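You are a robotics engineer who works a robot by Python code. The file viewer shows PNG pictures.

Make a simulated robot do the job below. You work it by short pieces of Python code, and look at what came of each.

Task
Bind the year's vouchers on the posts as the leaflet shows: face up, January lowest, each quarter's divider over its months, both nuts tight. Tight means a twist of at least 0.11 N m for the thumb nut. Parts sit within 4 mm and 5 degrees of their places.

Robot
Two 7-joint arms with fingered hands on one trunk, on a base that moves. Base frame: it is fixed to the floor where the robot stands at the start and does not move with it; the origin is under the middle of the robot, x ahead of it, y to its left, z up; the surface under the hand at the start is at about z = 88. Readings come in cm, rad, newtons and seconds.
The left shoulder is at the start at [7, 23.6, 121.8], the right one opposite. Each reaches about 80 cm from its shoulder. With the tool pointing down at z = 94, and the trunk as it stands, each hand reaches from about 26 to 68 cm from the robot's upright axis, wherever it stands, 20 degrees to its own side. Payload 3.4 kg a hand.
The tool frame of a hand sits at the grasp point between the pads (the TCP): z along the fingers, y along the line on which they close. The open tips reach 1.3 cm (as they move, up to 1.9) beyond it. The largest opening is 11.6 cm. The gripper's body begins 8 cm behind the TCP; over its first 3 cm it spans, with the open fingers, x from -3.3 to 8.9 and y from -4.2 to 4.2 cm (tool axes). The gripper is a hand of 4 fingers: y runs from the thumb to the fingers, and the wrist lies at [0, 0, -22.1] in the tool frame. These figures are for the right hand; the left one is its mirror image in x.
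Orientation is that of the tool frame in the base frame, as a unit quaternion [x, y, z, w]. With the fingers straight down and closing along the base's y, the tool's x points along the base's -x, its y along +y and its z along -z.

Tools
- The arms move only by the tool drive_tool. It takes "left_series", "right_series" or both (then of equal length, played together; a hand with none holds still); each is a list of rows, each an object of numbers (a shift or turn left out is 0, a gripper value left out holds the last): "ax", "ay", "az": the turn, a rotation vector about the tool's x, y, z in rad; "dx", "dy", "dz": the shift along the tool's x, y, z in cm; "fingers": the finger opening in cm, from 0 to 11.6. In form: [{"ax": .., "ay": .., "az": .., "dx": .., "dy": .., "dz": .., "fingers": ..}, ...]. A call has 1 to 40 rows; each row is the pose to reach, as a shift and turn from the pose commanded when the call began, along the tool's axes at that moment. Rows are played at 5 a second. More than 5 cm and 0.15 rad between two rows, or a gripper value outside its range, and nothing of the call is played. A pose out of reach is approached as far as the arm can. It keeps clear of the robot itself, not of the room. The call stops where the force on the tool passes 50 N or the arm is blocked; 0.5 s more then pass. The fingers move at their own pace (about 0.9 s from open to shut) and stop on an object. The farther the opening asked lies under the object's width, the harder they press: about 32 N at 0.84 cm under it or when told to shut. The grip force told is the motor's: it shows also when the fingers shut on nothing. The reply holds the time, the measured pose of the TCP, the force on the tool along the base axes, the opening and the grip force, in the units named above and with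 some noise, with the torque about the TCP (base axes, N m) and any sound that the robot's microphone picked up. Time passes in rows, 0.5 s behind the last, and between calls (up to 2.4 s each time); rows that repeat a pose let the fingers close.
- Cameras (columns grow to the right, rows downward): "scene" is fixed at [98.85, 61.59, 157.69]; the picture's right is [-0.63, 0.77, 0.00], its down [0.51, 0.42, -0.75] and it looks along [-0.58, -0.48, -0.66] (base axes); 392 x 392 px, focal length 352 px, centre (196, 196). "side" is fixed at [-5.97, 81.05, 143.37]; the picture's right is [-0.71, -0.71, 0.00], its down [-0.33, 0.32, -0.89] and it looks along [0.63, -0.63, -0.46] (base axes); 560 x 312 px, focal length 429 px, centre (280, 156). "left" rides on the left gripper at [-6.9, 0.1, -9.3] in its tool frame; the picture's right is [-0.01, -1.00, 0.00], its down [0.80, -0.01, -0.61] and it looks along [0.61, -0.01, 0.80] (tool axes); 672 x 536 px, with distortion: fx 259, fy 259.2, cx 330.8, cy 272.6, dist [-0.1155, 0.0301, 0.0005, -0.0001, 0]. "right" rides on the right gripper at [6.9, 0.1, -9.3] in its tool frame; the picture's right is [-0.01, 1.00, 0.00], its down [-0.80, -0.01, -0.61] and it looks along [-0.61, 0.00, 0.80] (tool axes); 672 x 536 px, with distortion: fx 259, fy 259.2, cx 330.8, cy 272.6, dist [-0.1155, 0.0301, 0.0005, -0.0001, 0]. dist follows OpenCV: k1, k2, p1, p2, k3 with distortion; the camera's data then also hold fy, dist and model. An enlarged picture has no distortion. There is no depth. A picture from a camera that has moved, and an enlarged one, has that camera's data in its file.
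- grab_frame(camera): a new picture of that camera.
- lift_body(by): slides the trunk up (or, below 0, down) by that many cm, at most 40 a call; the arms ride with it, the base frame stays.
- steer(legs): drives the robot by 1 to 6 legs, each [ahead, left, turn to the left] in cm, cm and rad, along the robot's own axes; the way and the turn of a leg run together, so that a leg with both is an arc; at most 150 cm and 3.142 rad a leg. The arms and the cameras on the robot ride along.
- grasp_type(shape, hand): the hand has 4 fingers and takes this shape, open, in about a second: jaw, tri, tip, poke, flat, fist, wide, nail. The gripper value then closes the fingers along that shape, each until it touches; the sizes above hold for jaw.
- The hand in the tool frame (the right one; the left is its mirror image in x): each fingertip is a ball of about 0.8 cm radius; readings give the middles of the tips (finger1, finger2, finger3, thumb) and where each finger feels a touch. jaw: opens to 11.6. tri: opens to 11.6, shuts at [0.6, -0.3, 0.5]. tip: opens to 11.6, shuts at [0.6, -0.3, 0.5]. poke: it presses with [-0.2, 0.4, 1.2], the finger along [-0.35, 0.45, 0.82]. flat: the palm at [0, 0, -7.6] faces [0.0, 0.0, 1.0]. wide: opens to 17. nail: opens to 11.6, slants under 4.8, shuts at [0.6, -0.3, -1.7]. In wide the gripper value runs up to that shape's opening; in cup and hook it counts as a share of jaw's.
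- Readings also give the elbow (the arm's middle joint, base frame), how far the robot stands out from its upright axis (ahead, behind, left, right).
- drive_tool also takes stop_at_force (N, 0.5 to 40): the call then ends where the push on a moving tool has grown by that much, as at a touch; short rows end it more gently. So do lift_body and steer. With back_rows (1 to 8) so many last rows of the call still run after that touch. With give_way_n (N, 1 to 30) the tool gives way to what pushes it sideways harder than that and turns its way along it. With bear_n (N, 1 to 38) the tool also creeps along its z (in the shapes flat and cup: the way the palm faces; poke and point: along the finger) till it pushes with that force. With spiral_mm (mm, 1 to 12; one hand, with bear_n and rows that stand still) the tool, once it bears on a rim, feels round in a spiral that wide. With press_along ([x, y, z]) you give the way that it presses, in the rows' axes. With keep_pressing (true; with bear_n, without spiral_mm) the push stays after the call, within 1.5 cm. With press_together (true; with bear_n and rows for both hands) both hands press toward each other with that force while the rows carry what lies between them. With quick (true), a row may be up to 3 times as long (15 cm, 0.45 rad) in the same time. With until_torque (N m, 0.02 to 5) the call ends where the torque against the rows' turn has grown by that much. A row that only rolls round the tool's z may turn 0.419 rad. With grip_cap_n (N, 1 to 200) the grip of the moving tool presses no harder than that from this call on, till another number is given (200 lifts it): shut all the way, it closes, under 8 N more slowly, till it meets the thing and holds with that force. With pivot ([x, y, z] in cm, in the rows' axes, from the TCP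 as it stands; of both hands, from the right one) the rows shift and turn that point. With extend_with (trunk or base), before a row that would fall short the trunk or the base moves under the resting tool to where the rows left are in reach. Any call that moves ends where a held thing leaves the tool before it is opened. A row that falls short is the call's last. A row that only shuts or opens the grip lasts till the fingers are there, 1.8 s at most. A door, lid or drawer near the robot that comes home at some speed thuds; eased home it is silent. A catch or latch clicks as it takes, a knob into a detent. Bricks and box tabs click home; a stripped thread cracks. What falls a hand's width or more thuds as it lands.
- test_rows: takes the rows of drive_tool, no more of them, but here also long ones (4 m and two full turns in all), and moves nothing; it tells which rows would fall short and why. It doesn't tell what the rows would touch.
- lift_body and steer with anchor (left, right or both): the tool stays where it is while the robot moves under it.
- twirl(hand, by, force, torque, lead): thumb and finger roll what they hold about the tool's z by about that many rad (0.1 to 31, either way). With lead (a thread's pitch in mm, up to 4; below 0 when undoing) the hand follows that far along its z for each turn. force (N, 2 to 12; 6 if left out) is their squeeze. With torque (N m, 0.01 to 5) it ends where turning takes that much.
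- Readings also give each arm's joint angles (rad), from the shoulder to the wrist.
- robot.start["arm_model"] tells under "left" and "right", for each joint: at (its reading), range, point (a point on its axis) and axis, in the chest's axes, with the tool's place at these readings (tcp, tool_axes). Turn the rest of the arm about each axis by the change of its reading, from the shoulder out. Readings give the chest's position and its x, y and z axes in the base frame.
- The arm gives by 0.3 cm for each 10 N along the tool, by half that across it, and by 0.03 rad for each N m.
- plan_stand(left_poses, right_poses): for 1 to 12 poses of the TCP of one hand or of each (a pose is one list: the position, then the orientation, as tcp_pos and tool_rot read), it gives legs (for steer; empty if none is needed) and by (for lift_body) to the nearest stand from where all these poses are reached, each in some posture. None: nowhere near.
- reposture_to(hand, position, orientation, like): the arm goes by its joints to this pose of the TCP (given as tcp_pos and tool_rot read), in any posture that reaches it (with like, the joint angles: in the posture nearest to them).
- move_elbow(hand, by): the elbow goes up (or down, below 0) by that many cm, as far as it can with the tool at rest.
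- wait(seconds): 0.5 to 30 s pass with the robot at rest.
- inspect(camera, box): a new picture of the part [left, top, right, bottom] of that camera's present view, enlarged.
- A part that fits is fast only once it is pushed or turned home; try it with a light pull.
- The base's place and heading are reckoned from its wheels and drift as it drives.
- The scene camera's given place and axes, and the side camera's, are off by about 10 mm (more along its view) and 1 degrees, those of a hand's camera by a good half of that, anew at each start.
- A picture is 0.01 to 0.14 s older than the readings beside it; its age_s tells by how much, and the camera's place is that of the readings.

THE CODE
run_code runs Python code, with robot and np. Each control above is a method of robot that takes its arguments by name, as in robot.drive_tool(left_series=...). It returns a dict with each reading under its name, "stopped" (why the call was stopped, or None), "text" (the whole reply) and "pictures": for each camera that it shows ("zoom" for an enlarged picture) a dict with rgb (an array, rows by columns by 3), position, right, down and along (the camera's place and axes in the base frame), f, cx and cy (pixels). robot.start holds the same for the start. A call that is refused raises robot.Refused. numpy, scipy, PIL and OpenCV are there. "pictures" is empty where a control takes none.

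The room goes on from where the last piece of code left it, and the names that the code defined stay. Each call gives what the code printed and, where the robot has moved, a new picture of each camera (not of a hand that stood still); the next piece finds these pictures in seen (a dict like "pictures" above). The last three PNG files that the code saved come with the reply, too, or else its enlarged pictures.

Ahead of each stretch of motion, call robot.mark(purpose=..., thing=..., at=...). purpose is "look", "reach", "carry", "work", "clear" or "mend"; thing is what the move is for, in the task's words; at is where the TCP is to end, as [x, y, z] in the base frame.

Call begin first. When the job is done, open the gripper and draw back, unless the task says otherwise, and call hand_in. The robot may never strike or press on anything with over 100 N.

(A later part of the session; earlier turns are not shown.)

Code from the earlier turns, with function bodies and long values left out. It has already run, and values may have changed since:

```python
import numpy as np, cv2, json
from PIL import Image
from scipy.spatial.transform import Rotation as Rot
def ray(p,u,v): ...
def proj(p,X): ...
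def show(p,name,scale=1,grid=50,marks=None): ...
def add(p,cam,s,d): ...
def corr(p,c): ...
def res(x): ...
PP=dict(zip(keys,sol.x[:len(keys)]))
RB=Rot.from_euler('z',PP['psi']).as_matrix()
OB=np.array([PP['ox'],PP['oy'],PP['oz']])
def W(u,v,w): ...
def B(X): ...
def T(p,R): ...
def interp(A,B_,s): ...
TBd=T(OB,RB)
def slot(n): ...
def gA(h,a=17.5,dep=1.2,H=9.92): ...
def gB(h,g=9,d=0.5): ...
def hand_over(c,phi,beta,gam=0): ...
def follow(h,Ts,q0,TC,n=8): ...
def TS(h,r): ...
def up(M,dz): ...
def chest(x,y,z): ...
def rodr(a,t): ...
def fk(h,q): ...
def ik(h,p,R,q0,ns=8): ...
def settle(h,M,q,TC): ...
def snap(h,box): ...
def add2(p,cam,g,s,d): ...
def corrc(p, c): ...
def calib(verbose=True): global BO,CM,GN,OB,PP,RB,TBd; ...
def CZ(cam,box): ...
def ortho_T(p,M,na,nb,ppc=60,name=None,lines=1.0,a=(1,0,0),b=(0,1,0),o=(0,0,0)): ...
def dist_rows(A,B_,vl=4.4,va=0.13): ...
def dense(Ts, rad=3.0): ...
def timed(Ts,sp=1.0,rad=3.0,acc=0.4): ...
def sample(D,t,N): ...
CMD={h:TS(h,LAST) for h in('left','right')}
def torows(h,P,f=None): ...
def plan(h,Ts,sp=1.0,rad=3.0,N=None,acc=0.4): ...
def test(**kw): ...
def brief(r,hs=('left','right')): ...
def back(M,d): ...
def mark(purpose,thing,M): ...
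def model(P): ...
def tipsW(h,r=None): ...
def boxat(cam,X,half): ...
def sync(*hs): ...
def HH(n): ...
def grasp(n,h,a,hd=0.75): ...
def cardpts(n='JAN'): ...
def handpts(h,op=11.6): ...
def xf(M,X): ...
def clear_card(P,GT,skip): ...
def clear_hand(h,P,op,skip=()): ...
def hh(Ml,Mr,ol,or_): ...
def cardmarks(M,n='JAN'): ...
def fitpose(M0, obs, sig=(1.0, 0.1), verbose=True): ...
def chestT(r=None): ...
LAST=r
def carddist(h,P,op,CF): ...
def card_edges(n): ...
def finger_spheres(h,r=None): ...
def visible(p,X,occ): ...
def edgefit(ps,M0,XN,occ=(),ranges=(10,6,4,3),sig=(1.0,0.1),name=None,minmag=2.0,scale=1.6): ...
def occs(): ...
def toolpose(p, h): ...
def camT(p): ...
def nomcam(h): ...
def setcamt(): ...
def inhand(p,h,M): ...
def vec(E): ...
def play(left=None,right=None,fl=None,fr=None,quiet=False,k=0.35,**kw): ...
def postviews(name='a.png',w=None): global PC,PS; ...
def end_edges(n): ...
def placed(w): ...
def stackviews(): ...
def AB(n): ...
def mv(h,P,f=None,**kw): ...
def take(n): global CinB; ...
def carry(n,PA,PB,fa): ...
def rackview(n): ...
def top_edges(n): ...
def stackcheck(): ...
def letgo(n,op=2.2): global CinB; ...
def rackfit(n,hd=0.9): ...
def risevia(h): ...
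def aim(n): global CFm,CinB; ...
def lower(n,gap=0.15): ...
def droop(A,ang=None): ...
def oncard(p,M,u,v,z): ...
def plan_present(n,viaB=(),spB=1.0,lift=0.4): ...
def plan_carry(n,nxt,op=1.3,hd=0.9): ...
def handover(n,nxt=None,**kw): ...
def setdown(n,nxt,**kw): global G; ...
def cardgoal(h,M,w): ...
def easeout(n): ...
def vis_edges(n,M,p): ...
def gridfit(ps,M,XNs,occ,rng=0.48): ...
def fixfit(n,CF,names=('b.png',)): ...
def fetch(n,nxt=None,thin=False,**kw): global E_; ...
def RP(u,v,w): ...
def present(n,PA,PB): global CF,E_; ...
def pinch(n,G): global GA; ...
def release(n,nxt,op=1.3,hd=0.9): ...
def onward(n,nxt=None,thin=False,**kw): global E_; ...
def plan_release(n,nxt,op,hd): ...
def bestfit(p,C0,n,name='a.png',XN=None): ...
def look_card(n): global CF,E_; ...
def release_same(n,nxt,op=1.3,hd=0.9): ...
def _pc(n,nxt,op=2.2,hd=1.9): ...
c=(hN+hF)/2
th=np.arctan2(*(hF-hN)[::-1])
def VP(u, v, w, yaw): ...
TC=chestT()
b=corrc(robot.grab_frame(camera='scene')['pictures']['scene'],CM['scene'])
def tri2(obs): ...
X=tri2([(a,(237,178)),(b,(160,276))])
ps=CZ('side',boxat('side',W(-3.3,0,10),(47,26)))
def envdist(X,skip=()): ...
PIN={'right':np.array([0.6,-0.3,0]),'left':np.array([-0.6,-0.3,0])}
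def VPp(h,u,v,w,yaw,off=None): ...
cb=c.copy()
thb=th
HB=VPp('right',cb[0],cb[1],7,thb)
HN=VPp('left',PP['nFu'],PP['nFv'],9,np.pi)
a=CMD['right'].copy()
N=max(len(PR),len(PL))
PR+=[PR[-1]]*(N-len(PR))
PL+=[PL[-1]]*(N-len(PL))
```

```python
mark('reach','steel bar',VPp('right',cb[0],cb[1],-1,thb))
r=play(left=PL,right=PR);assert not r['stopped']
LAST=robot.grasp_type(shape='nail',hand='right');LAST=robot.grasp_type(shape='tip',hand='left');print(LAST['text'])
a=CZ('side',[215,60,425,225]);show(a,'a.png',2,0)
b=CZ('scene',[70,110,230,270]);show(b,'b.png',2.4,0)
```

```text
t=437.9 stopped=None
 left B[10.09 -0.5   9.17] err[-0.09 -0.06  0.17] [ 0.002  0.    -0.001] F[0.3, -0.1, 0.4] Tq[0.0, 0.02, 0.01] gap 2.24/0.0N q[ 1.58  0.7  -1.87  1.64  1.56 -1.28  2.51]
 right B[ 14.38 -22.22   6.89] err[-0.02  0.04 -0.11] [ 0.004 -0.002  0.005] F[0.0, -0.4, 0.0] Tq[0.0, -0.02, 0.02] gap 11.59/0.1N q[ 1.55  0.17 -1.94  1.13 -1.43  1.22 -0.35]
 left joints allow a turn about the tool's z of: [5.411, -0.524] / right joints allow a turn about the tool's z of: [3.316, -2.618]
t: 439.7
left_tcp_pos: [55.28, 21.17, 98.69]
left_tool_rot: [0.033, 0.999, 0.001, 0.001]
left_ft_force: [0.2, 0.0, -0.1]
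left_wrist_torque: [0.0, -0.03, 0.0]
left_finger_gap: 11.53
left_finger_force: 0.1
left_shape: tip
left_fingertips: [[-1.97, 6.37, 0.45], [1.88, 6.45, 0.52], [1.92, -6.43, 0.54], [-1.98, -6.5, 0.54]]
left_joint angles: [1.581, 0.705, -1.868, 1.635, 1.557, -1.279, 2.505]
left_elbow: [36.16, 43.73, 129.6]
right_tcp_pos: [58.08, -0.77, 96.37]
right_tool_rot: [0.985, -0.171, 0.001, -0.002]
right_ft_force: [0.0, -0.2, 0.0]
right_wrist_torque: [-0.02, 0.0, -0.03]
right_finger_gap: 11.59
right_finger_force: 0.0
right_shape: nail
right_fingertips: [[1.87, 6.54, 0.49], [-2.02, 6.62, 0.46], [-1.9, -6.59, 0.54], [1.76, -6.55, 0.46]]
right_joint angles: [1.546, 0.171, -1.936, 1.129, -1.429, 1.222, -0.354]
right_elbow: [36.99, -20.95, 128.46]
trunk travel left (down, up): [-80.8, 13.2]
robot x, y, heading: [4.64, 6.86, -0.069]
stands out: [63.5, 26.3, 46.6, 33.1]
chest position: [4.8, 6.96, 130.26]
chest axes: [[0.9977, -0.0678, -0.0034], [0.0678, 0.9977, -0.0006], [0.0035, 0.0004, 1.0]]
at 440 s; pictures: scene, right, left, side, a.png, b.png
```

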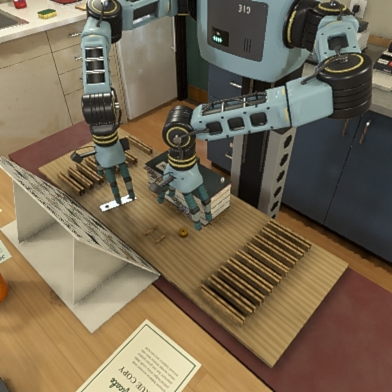

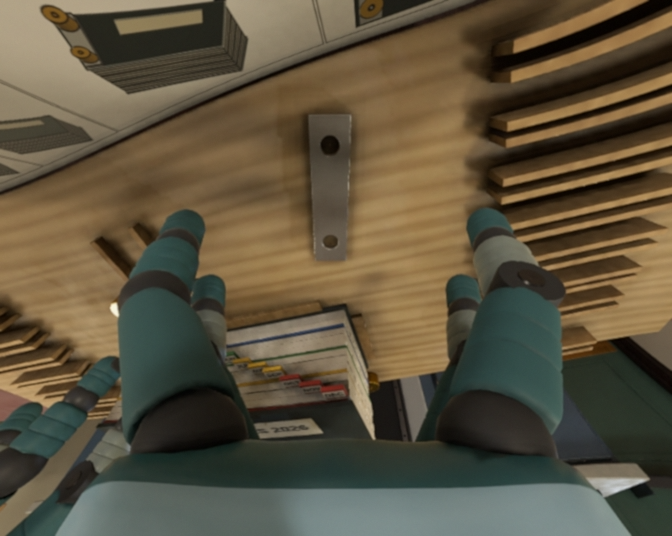

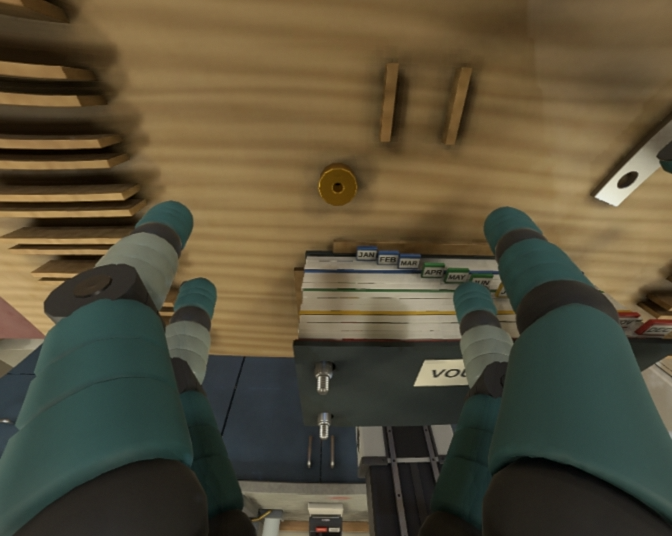

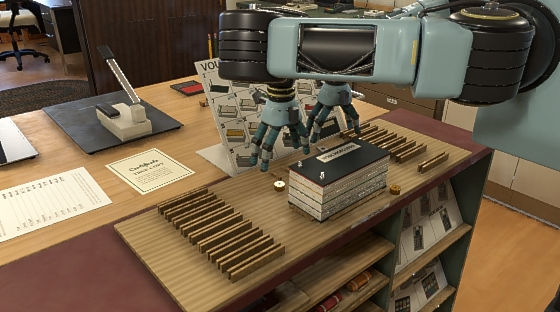

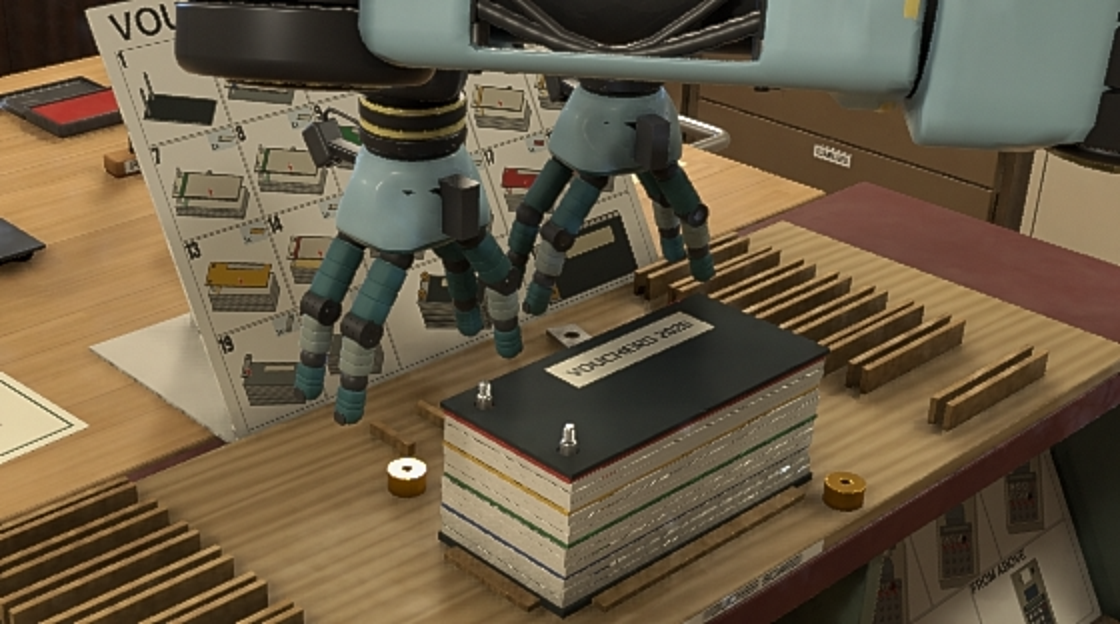

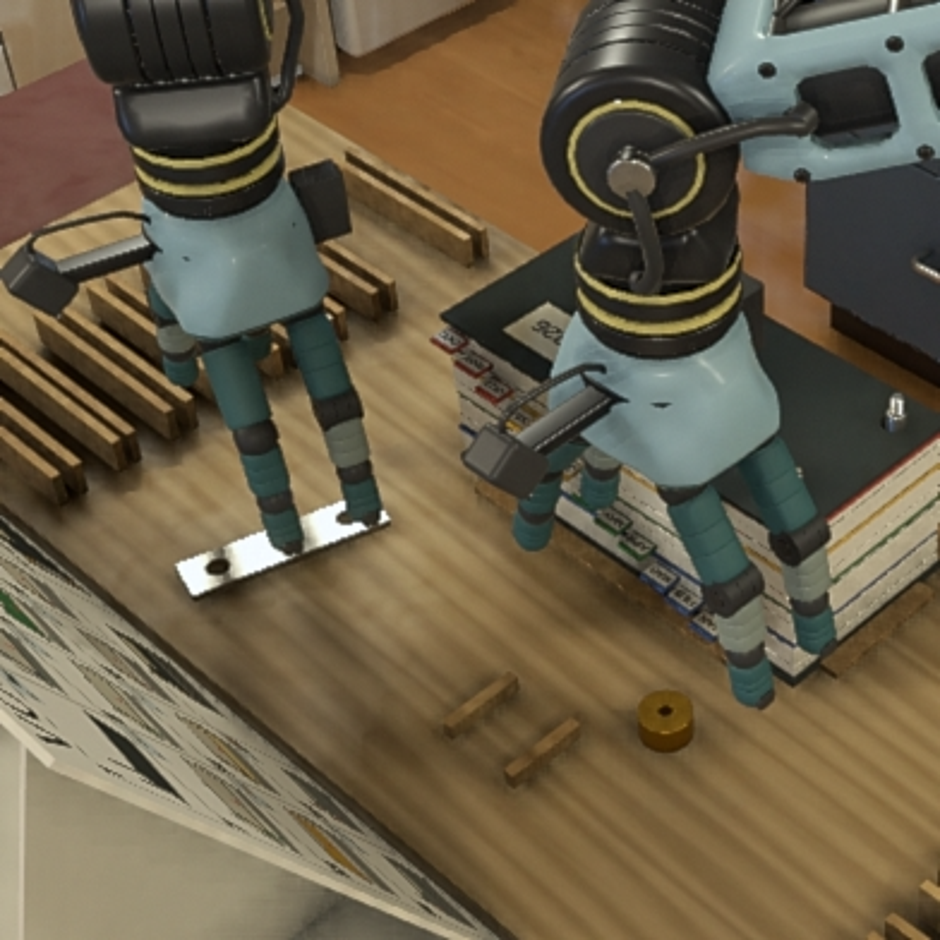

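```python
PR=plan('right',[up(CMD['right'],-4.2)],0.2,N=6);PL=plan('left',[up(CMD['left'],-4.6)],0.2,N=6)
r=play(left=PL,right=PR,fl=3.6,fr=3.4)
for h in('left','right'): print(h,r[h+'_fingertips'],r[h+'_finger_gap'])
a=CZ('side',[215,90,385,215]);show(a,'a.png',2,0)
b=CZ('scene',[85,135,215,265]);show(b,'b.png',2.4,0)
```

```text
t=441.4 stopped=None
 left B[10.15 -0.48  4.61] err[ 0.   -0.03  0.15] [ 0.001 -0.002 -0.   ] F[0.9, 0.3, 0.4] Tq[0.01, -0.01, -0.02] gap 3.06/0.1N q[ 1.51  0.66 -1.92  1.57  1.52 -1.18  2.5 ]
 right B[ 14.43 -22.32   2.78] err[ 0.05 -0.07  0.02] [ 0.002 -0.002  0.003] F[1.0, -0.1, 0.2] Tq[-0.03, -0.01, 0.01] gap 3.26/0.2N q[ 1.46  0.13 -1.96  1.04 -1.46  1.16 -0.38]
 left joints allow a turn about the tool's z of: [5.411, -0.524] / right joints allow a turn about the tool's z of: [3.491, -2.618]
left [[-1.87, 1.71, 0.19], [1.91, 1.78, 0.08], [1.86, -1.74, 0.21], [-1.86, -1.9, 0.33]] 3.06
right [[1.9, 2.36, -1.7], [-1.94, 2.41, -1.76], [-1.88, -2.35, -1.71], [1.78, -2.3, -1.8]] 3.26
at 441 s; pictures: scene, right, left, side, a.png, b.png
```

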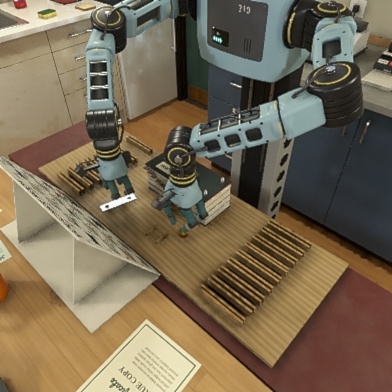

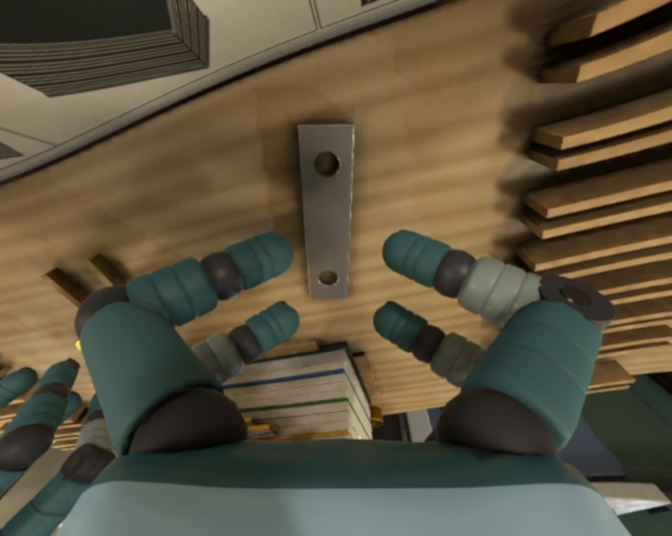

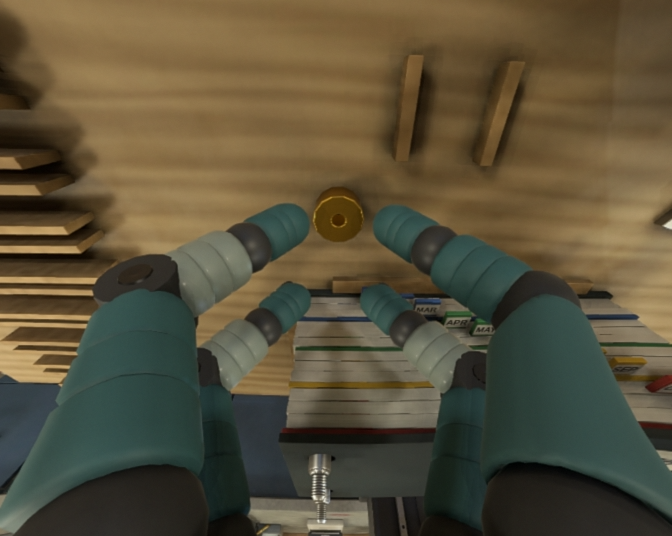

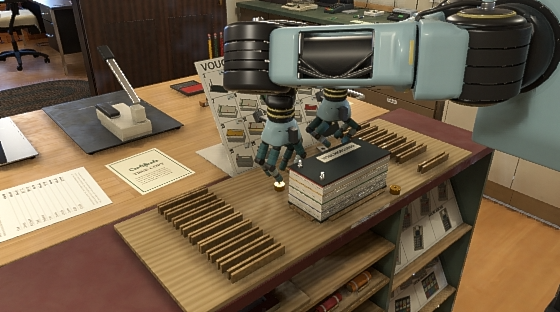

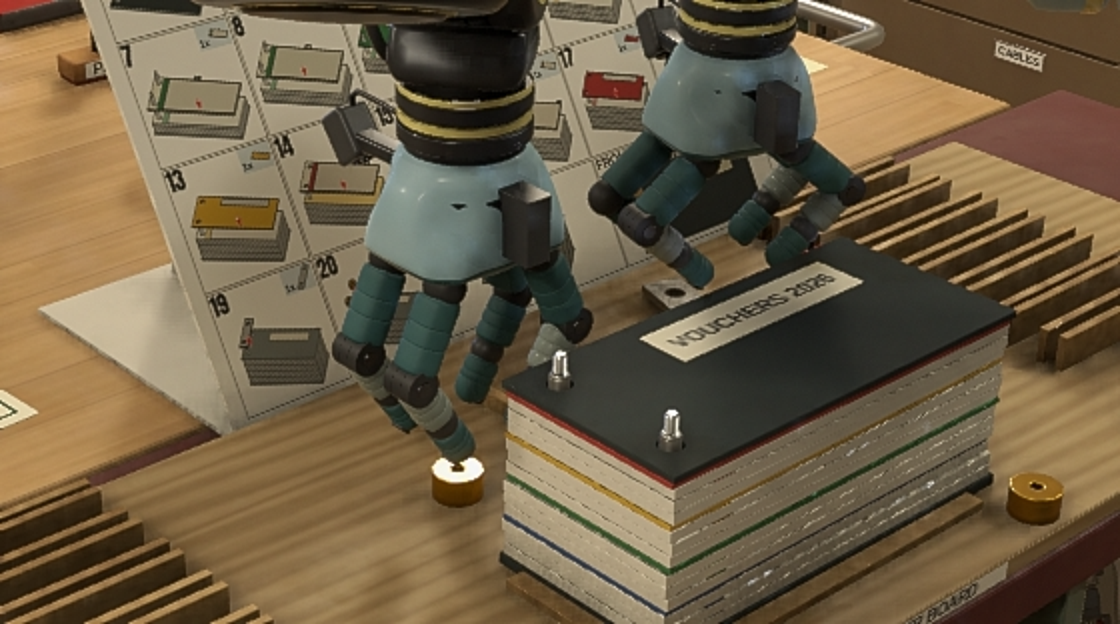

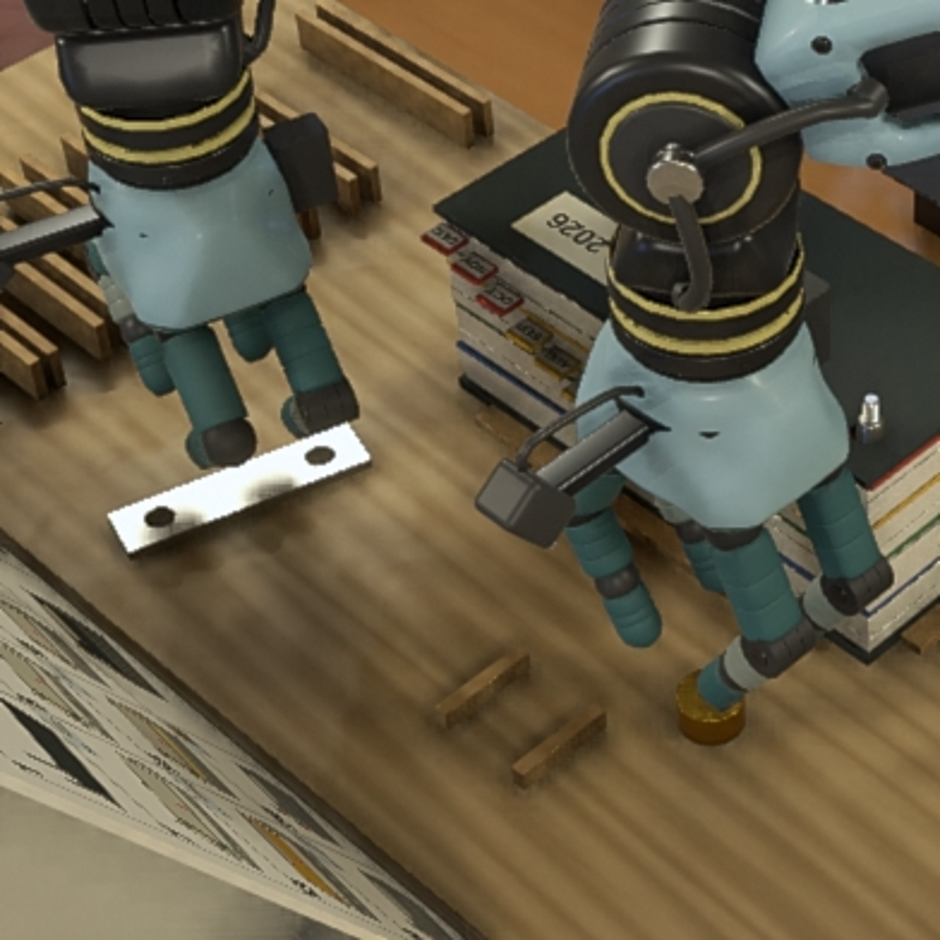

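```python
g=robot.grab_frame(camera='left');print(g['text'][:1500]);print([k for k in g if k!='pictures'])
print(robot.start['text'][:3000])
p=CZ('left',[180,100,500,400]);show(p,'a.png',1.3,0)
p=CZ('right',[180,100,500,400]);show(p,'b.png',1.3,0)
```

```text
taken
['stopped', 'text', 'taken']
t: 0.0
left_tcp_pos: [38.44, 41.8, 120.9]
left_tool_rot: [0.0, 1.0, 0.0, -0.001]
left_ft_force: [0.6, 0.5, -0.7]
left_wrist_torque: [-0.02, -0.02, 0.01]
left_finger_gap: 11.57
left_finger_force: 0.1
left_shape: jaw
left_fingertips: [[-1.9, 6.55, 0.52], [1.91, 6.54, 0.47], [1.86, -6.58, 0.47], [-1.86, -6.53, 0.5]]
left_joint angles: [0.014, 2.025, 0.335, 1.73, 2.087, -1.806, 1.869]
left_elbow: [9.69, 47.87, 134.82]
right_tcp_pos: [51.55, -2.34, 122.45]
right_tool_rot: [0.001, 1.0, -0.001, 0.0]
right_ft_force: [0.4, 0.0, -0.2]
right_wrist_torque: [0.02, 0.0, -0.02]
right_finger_gap: 11.58
right_finger_force: 0.1
right_shape: jaw
right_fingertips: [[1.92, 6.62, 0.53], [-1.87, 6.62, 0.47], [-1.88, -6.57, 0.52], [1.88, -6.59, 0.49]]
right_joint angles: [2.142, 0.087, -1.749, 0.942, -1.037, 1.805, 2.44]
right_elbow: [30.46, -23.32, 136.17]
trunk travel left (down, up): [-72.5, 21.5]
robot x, y, heading: [-0.26, -0.06, -0.002]
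stands out: [56.5, 26.3, 55.0, 30.1]
chest position: [0.2, 0.21, 121.84]
chest axes: [[1.0, 0.0, -0.0025], [0.0, 1.0, -0.0015], [0.0025, 0.0015, 1.0]]
at 441 s; pictures: a.png, b.png
```

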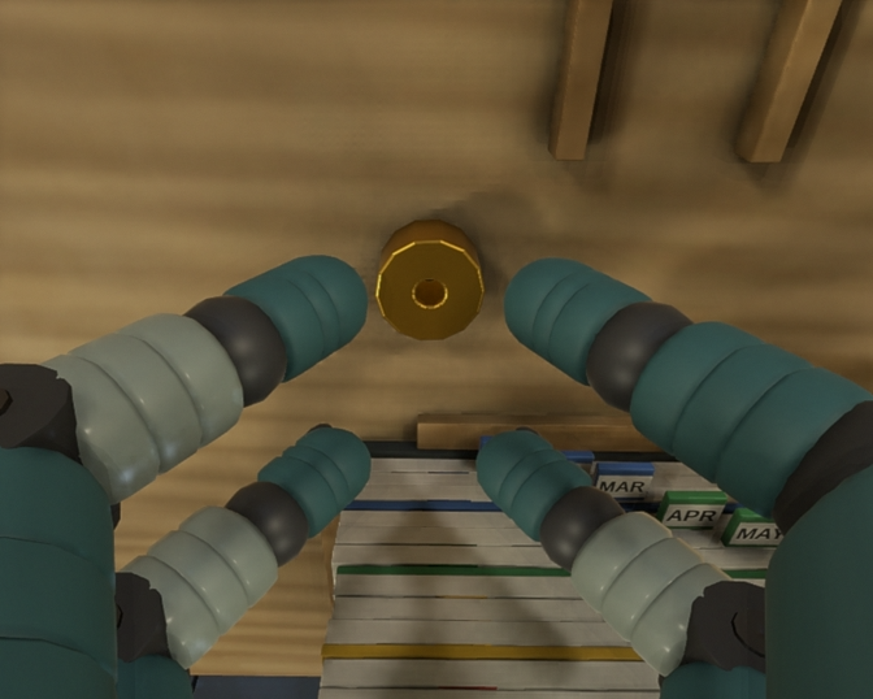

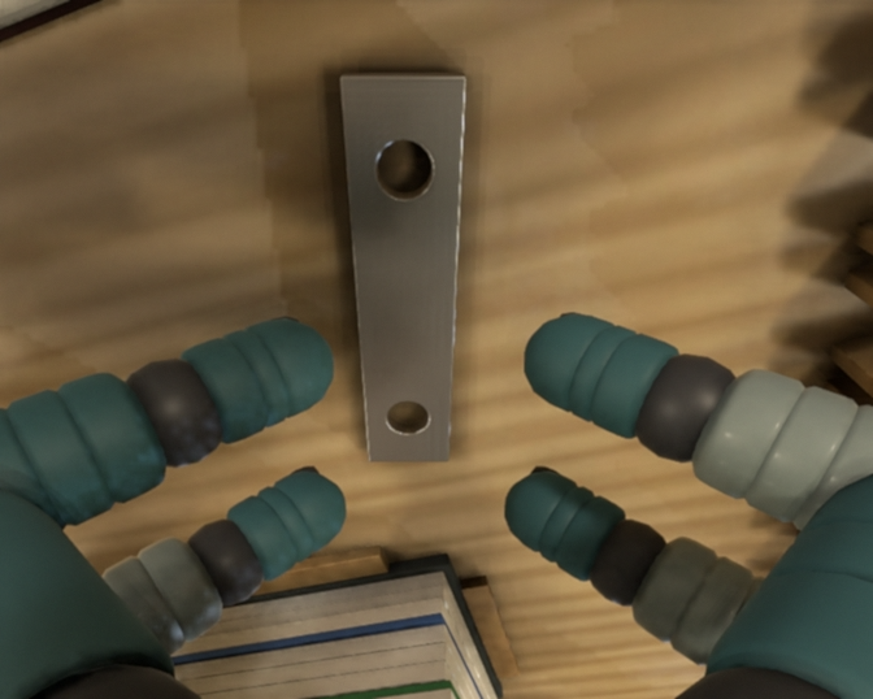

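```python
def bar_edges(t=0.22,L=5.0,H=1.2):
    X=[];N=[]
    for s in np.arange(-4.8,4.81,0.2):
        for sg in(-1,1): X.append((s,sg*H,t));N.append((0,1,0))
    for s in np.arange(-1.0,1.01,0.125):
        for sg in(-1,1): X.append((sg*L,s,t));N.append((1,0,0))
    for c in(-3.3,3.3):
        for a in np.linspace(0,2*np.pi,24,endpoint=False):
            X.append((c+.61*np.cos(a),.61*np.sin(a),t));N.append((np.cos(a),np.sin(a),0))
    return np.array(X),np.array(N,float)
MB0=TBd@T([cb[0],cb[1],0.23],Rot.from_rotvec([0,0,thb]).as_matrix())
p=CZ('right',[220,90,440,340])
C0=toolpose(p,'right')@np.linalg.inv(CMD['right'])@MB0
M=edgefit([p],C0,bar_edges(),(),ranges=(14,10,6,4,3),sig=(0.4,0.02),name='a.png',scale=1.4)
Bin=inhand(p,'right',M);print('bar in tool',Bin[:3,3],vec(Bin@T([0,0,0],Rot.from_rotvec([np.pi,0,0]).as_matrix()))[3:]);print('by command',(np.linalg.inv(CMD['right'])@MB0)[:3,3])
```

```text
edgefit [-0.138  0.106  0.018 -0.004  0.     0.   ] n 180 inl 137 med 0.25
bar in tool [ 0.448 -0.404  2.52 ] [-0.006 -0.001  0.002]
by command [ 0.586 -0.298  2.538]
at 441 s; pictures: a.png
```

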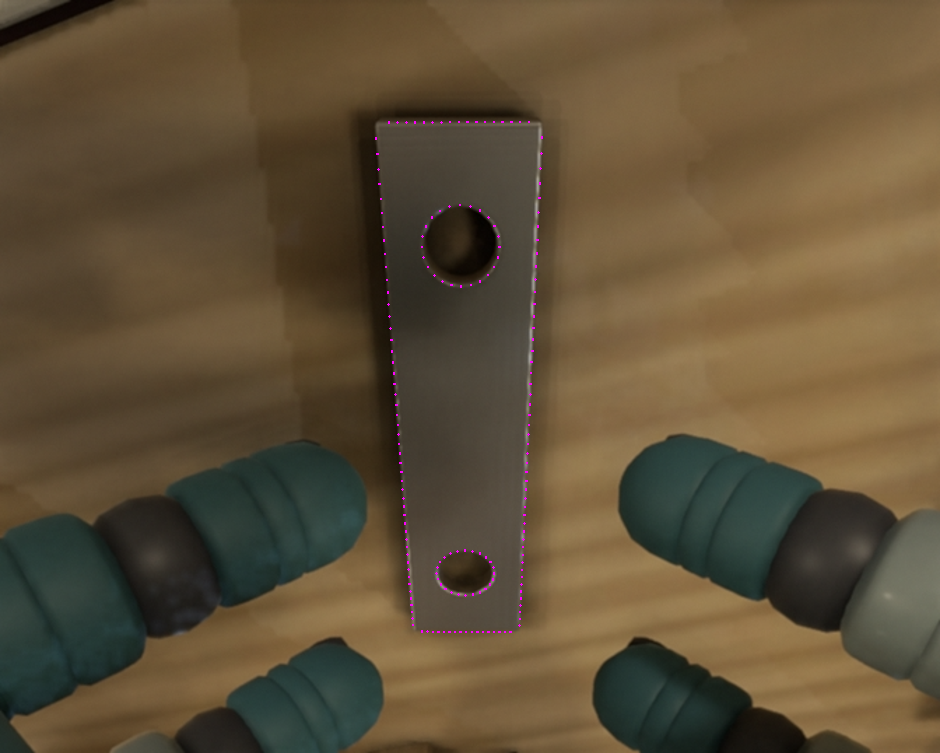

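```python
G=CMD['right']@T([0.45,-0.43,3.15],np.eye(3));mark('reach','steel bar',G)
r=mv('right',plan('right',[up(G,1.2),G],0.2,rad=0.8),stop_at_force=4,grip_cap_n=8);assert not r['stopped']
r=mv('right',[CMD['right']]*4,bear_n=3);print(r['text'])
```

```text
t=443.4 stopped=None
 right B[ 15.05 -21.93  -0.33] err[0.09 0.05 0.05] [ 0.002 -0.001  0.002] F[0.2, -0.2, 0.4] Tq[0.02, 0.06, 0.02] gap 3.41/0.0N q[ 1.38  0.06 -1.96  0.89 -1.46  1.13 -0.45]
 right joints allow a turn about the tool's z of: [3.491, -2.443]
t=444.6 stopped=None
 right B[ 15.05 -21.95  -0.79] err[0. 0. 0.] [0. 0. 0.] F[-0.5, 0.0, -0.2] Tq[0.0, 0.02, 0.01] gap 3.41/0.1N q[ 1.37  0.06 -1.97  0.88 -1.47  1.13 -0.45]
 right joints allow a turn about the tool's z of: [3.491, -2.443]
t: 444.6
left_tcp_pos: [55.34, 21.19, 94.1]
left_tool_rot: [0.033, 0.999, 0.001, 0.001]
left_ft_force: [0.6, 0.8, 0.0]
left_mean force: [-0.05, -0.02, -0.18]
left_wrist_torque: [0.02, -0.02, 0.0]
left_finger_gap: 3.47
left_finger_force: 0.0
left_shape: tip
left_fingertips: [[-1.89, 2.59, 0.5], [1.86, 2.61, 0.51], [1.85, -2.49, 0.48], [-1.91, -2.63, 0.49]]
left_joint angles: [1.508, 0.66, -1.915, 1.566, 1.515, -1.187, 2.498]
left_elbow: [37.02, 42.9, 127.69]
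right_tcp_pos: [58.77, -0.55, 88.7]
right_tool_rot: [0.985, -0.171, 0.001, -0.002]
right_ft_force: [-0.5, 0.0, -0.2]
right_mean force: [0.05, -0.07, -0.24]
right_wrist_torque: [0.0, 0.02, 0.01]
right_finger_gap: 3.41
right_finger_force: 0.1
right_shape: nail
right_fingertips: [[1.91, 2.5, -1.68], [-1.92, 2.46, -1.7], [-1.88, -2.35, -1.71], [1.85, -2.36, -1.74]]
right_joint angles: [1.374, 0.059, -1.967, 0.885, -1.466, 1.126, -0.45]
right_elbow: [36.4, -17.95, 123.96]
right joints allow a turn about the tool's z of: [3.491, -2.443]
trunk travel left (down, up): [-80.8, 13.2]
robot x, y, heading: [4.64, 6.86, -0.069]
stands out: [64.1, 26.3, 45.7, 30.1]
chest position: [4.8, 6.98, 130.23]
chest axes: [[0.9977, -0.0678, -0.0035], [0.0678, 0.9977, -0.0008], [0.0035, 0.0005, 1.0]]
at 445 s; pictures: scene, right, left, side
```

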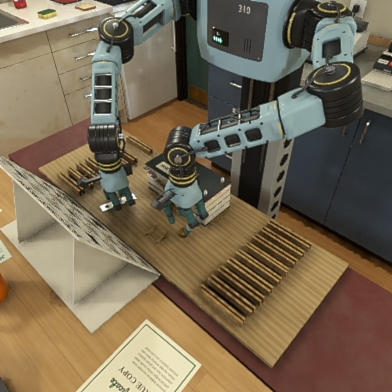

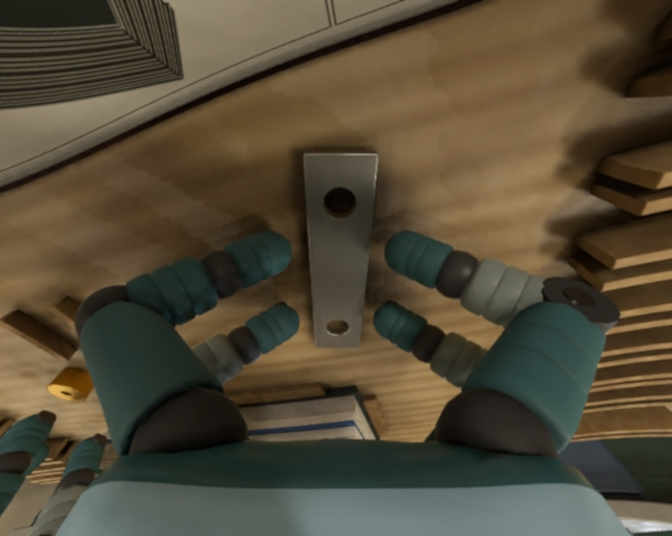

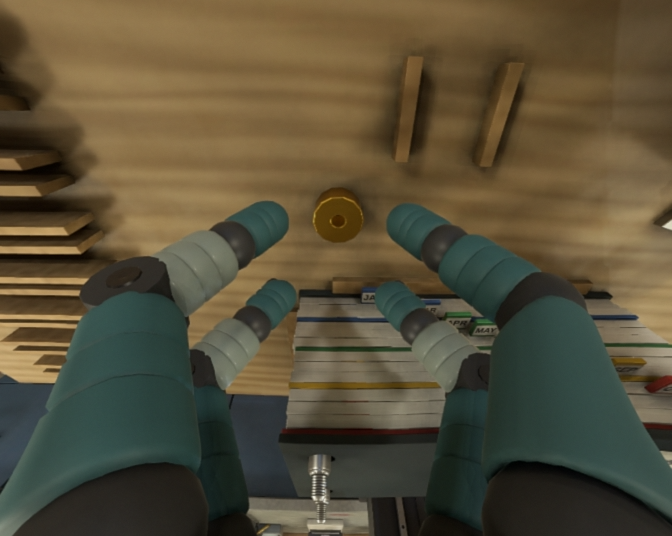

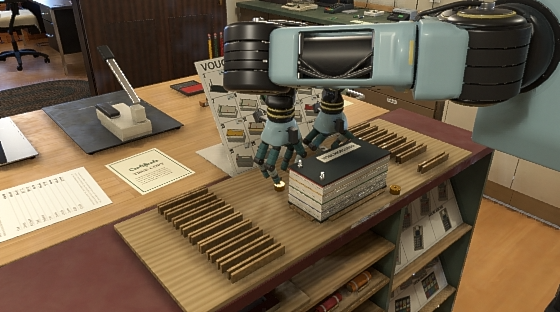

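```python
r=mv('right',[CMD['right']]*4,bear_n=3);print(r['right_mean force'],r.get('right_touch'),r['right_fingertips'])
```

```text
t=446.1 stopped=None
 right B[ 15.02 -21.87  -1.11] err[0. 0. 0.] [0. 0. 0.] F[-0.9, -0.2, 0.2] Tq[-0.01, 0.0, 0.01] gap 3.27/0.0N q[ 1.36  0.05 -1.97  0.86 -1.46  1.12 -0.46]
 right_touch: [-, -, -, [1.43, -2.24, -0.79]] / right joints allow a turn about the tool's z of: [3.491, -2.443]
[0.16, 0.08, 0.12] [None, None, None, [1.43, -2.24, -0.79]] [[1.91, 2.5, -1.68], [-1.94, 2.32, -1.67], [-1.88, -2.35, -1.71], [1.85, -2.36, -1.74]]
at 446 s; pictures: scene, right, side
```

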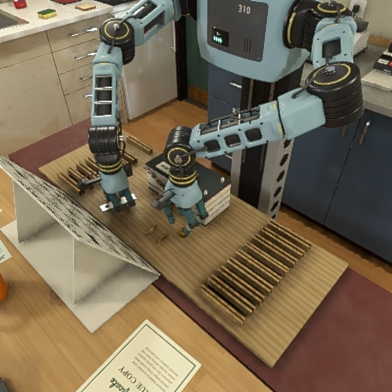

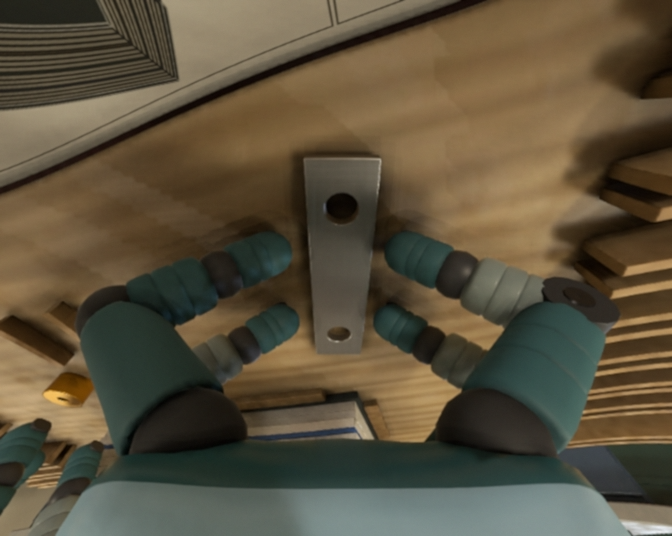

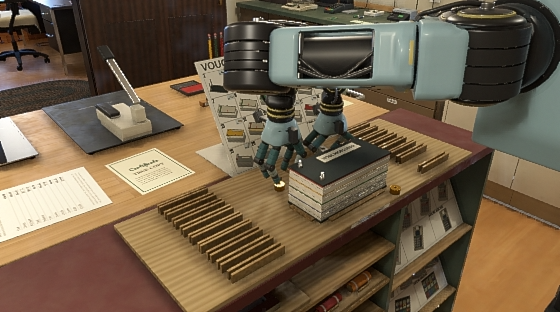

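```python
r=mv('right',[CMD['right']]*7,[None]*3+[0]*4,bear_n=3,grip_cap_n=8);print(r['right_mean force'],r.get('right_touch'),r['right_fingertips'])
```

```text
t=448.1 stopped=None
 right B[ 14.98 -21.92  -1.1 ] err[0. 0. 0.] [0. 0. 0.] F[0.4, 0.1, 3.7] Tq[-0.03, -0.01, 0.01] gap 1.84/5.0N q[ 1.36  0.05 -1.97  0.86 -1.47  1.12 -0.46]
 right_touch: [[1.91, 1.18, -1.19], [-1.74, 1.19, -1.24], [-1.95, -1.22, -1.18], [1.93, -1.14, -1.3]] / right joints allow a turn about the tool's z of: [3.491, -2.443]
[-0.15, 0.0, 2.57] [[1.91, 1.18, -1.19], [-1.74, 1.19, -1.24], [-1.95, -1.22, -1.18], [1.93, -1.14, -1.3]] [[1.87, 1.54, -1.99], [-1.92, 1.46, -1.87], [-1.83, -1.57, -2.0], [1.89, -1.59, -1.92]]
at 448 s; pictures: scene, right, side
```

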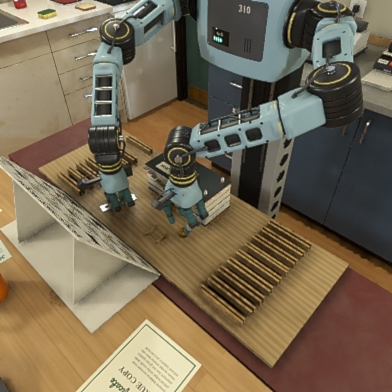

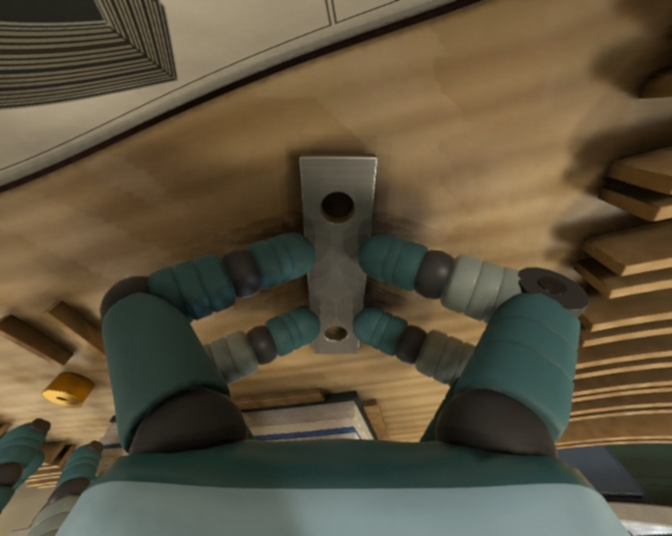

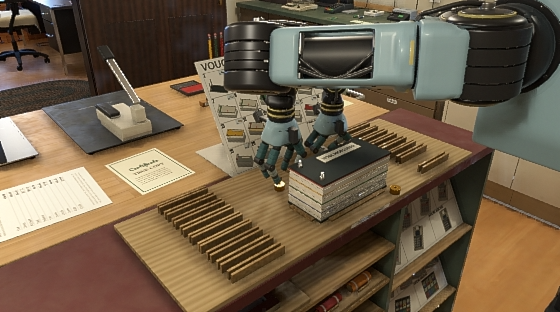

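```python
mark('carry','steel bar',VP(0,0,8.3,0))
r=mv('right',[up(CMD['right'],z) for z in(0.3,0.9,1.7,2.4,2.8)]);print(r.get('right_touch'),r['right_fingertips'],r['right_finger_force'])
FLIP=T([0,0,0],Rot.from_rotvec([np.pi,0,0]).as_matrix())
def barfit(Bin,name='a.png'):
    p=CZ('right',[230,120,450,390]);Mt=toolpose(p,'right')
    S=[];
    for x in(-1.9,1.9):
        for sy in(-1,1):
            for t in np.linspace(0,1,8): S.append((x,sy*(1.55+4.5*t),-1.95-2.6*t))
    S=np.array(S);oc=[(xf(Mt,S),np.full(len(S),0.95))]
    M=edgefit([p],Mt@Bin,bar_edges(),oc,ranges=(12,8,5,3),sig=(0.3,0.03),name=name,scale=1.3)
    Bn=inhand(p,'right',M);print('bar in tool',Bn[:3,3].round(3),vec(Bn@FLIP)[3:]);return Bn
print(type(occs()),type(occs()[0]))
Bin=barfit(T([0,0,-1.22],np.eye(3))@FLIP)
```

```text
t=449.8 stopped=None
 right B[ 14.87 -21.9    1.59] err[-0.11  0.02 -0.11] [0. 0. 0.] F[-0.6, 0.0, -0.9] Tq[0.01, 0.02, 0.03] gap 1.53/7.5N q[ 1.42  0.09 -1.96  0.96 -1.46  1.16 -0.42]
 right_touch: [[1.9, 1.24, -1.02], [-1.85, 1.19, -1.0], [-1.87, -1.14, -0.91], [1.76, -1.24, -1.01]] / right joints allow a turn about the tool's z of: [3.491, -2.443]
[[1.9, 1.24, -1.02], [-1.85, 1.19, -1.0], [-1.87, -1.14, -0.91], [1.76, -1.24, -1.01]] [[1.93, 1.47, -1.88], [-1.91, 1.55, -1.82], [-1.89, -1.52, -1.8], [1.89, -1.5, -1.86]] 7.5
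<class 'list'> <class 'tuple'>
edgefit [-0.014 -0.016 -0.086  0.022  0.005 -0.004] n 128 inl 86 med 0.48
bar in tool [-0.014  0.016 -1.134] [ 0.022 -0.005  0.004]
at 450 s; pictures: scene, right, side, a.png
```

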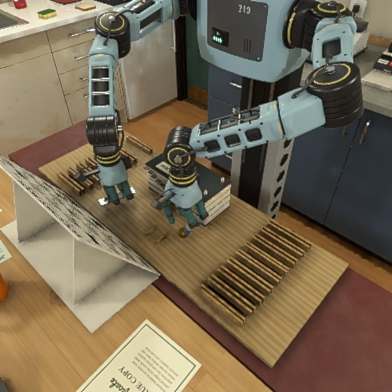

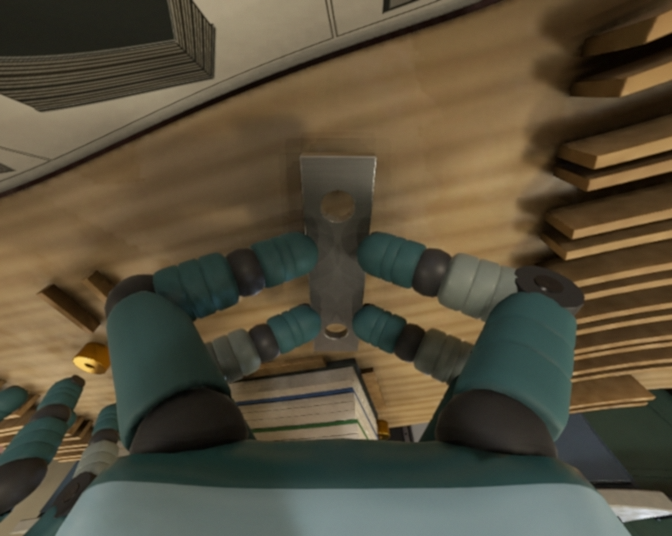

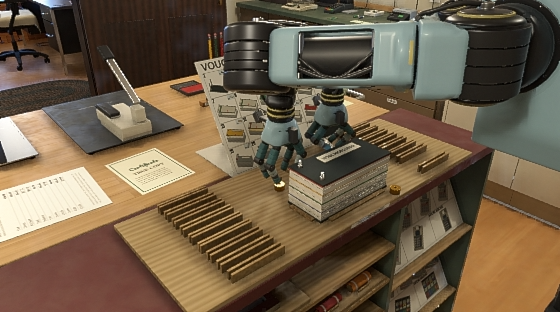

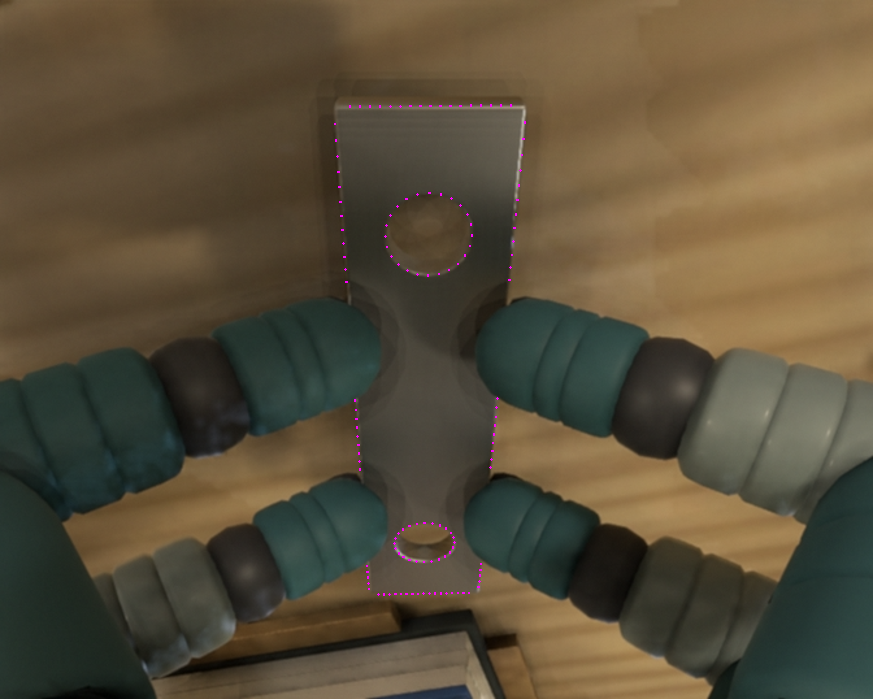

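```python
def nut_edges(r=1.2,rh=0.36,t=0.7):
    X=[];N=[]
    for rr,k in((r,48),(rh,24)):
        for a in np.linspace(0,2*np.pi,k,endpoint=False): X.append((rr*np.cos(a),rr*np.sin(a),t));N.append((np.cos(a),np.sin(a),0))
    return np.array(X),np.array(N,float)
p=CZ('left',[270,150,410,340]);Mt=toolpose(p,'left')
Tb=Mt@np.linalg.inv(CMD['left'])@TBd
I1=ortho_T(p,Tb@T([PP['nFu'],PP['nFv'],1.38],np.eye(3)),(-2,2),(-2,2),ppc=150,lines=0.5)
p2=CZ('left',[280,40,520,400]);Tb2=toolpose(p2,'left')@np.linalg.inv(CMD['left'])@TBd
I2=ortho_T(p2,Tb2@T([0,0,1.07],np.eye(3)),(4,14),(-7.5,2.5),ppc=60,lines=1)
Image.fromarray(np.hstack([np.array(I1),np.array(I2)])).save('a.png')
p3=CZ('left',[200,300,480,536]);Tb3=toolpose(p3,'left')@np.linalg.inv(CMD['left'])@TBd
I3=ortho_T(p3,Tb3@T([0,0,9.27],np.eye(3)),(1,7),(-3,3),ppc=100,lines=0.5,name='b.png')
print(B(CMD['left'][:3,3]))
```

```text
[10.154 -0.465  4.511]
at 450 s; pictures: a.png, b.png
```

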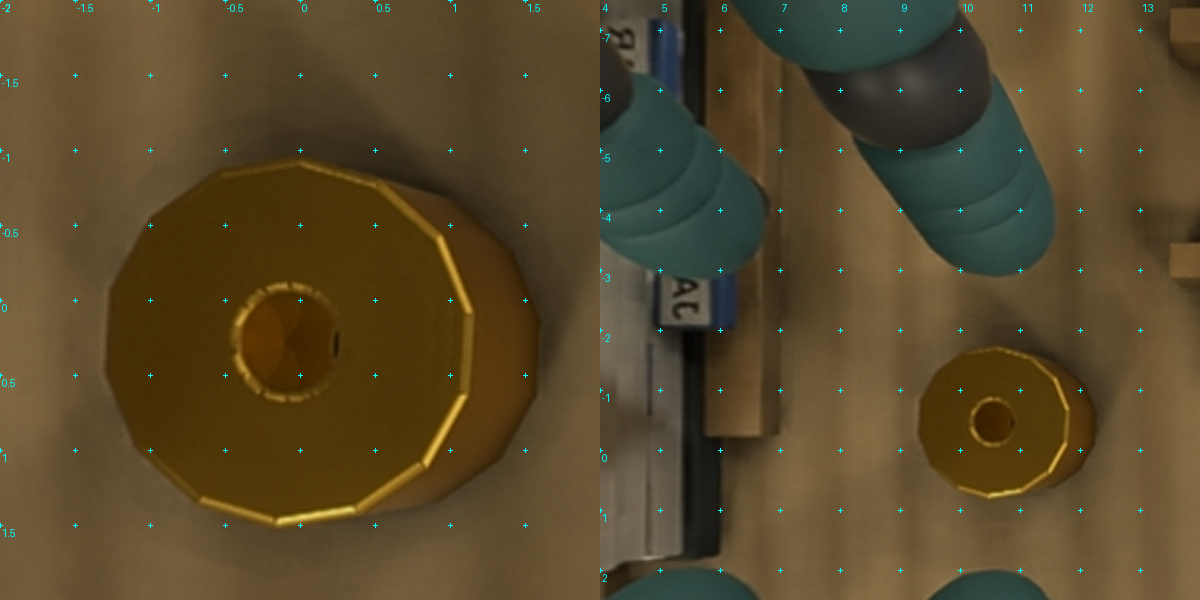

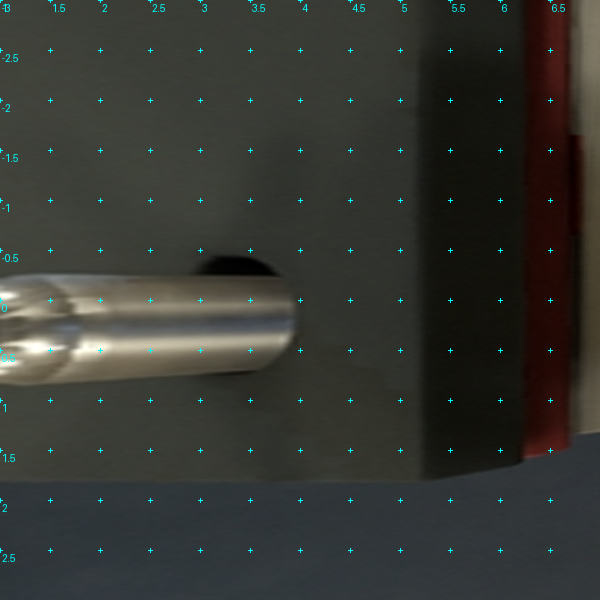

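```python
PN={'left':np.array([-1.88,0,0.45]),'right':np.array([1.88,0,0.45])}
def NP(h,u,v,w,yaw,lean=0.0):
    # pose with the thumb-and-finger pinch at (u,v,w); lean tips the wrist toward +u
    M=VP(u,v,w,yaw);M[:3,:3]=RB@Rot.from_rotvec([0,lean,0]).as_matrix()@RB.T@M[:3,:3]
    return M@T(-PN[h],np.eye(3))
G=NP('left',10.71,-0.45,1.1,np.pi+0.06,0.05)
print(B(G[:3,3]),B(xf(G,np.array([[3.3,2.7,-7.6],[3.3,-2.7,-7.6],[1.9,-2.6,.5],[1.9,2.6,.5]]))).round(2) if 0 else ((xf(G,np.array([[3.3,2.7,-7.6],[3.3,-2.7,-7.6],[1.9,-2.6,.5],[1.9,2.6,.5]]))-OB)@RB).round(2))
mark('reach','thumb nut',G)
r=mv('left',plan('left',[up(G,1.6),G],0.2,rad=0.8),stop_at_force=3);print(r.get('left_touch'))
def nutview(h,name='a.png',z=0.45-0.38):
    p=CZ(h,[280,170,400,290]);Mt=toolpose(p,h)
    return ortho_T(p,Mt@T([PN[h][0],0,z],np.eye(3)),(-2.5,2.5),(-2,2),ppc=150,lines=0.5,a=(0,1,0),b=(1,0,0),name=name)
nutview('left');b=CZ('scene',boxat('scene',W(8.5,-0.5,4),40));show(b,'b.png',2,0)
```

```text
[ 8.858 -0.563  1.643] [[ 5.79  1.93  9.41]
 [ 6.11 -3.46  9.39]
 [ 7.09 -3.27  1.23]
 [ 6.78  1.92  1.25]]
t=451.8 stopped=None
 left B[ 8.87 -0.7   1.47] err[ 0.01 -0.14 -0.18] [-0.001  0.    -0.   ] F[-0.3, 0.2, 0.5] Tq[-0.01, -0.01, 0.01] gap 3.47/0.0N q[ 1.44  0.64 -1.92  1.52  1.52 -1.17  2.54]
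 right_touch: [[1.99, 1.21, -0.99], [-1.87, 1.16, -1.06], [-1.93, -1.25, -1.06], [1.85, -1.25, -1.0]] / left joints allow a turn about the tool's z of: [5.411, -0.349]
None
at 452 s; pictures: scene, left, side, a.png, b.png
```

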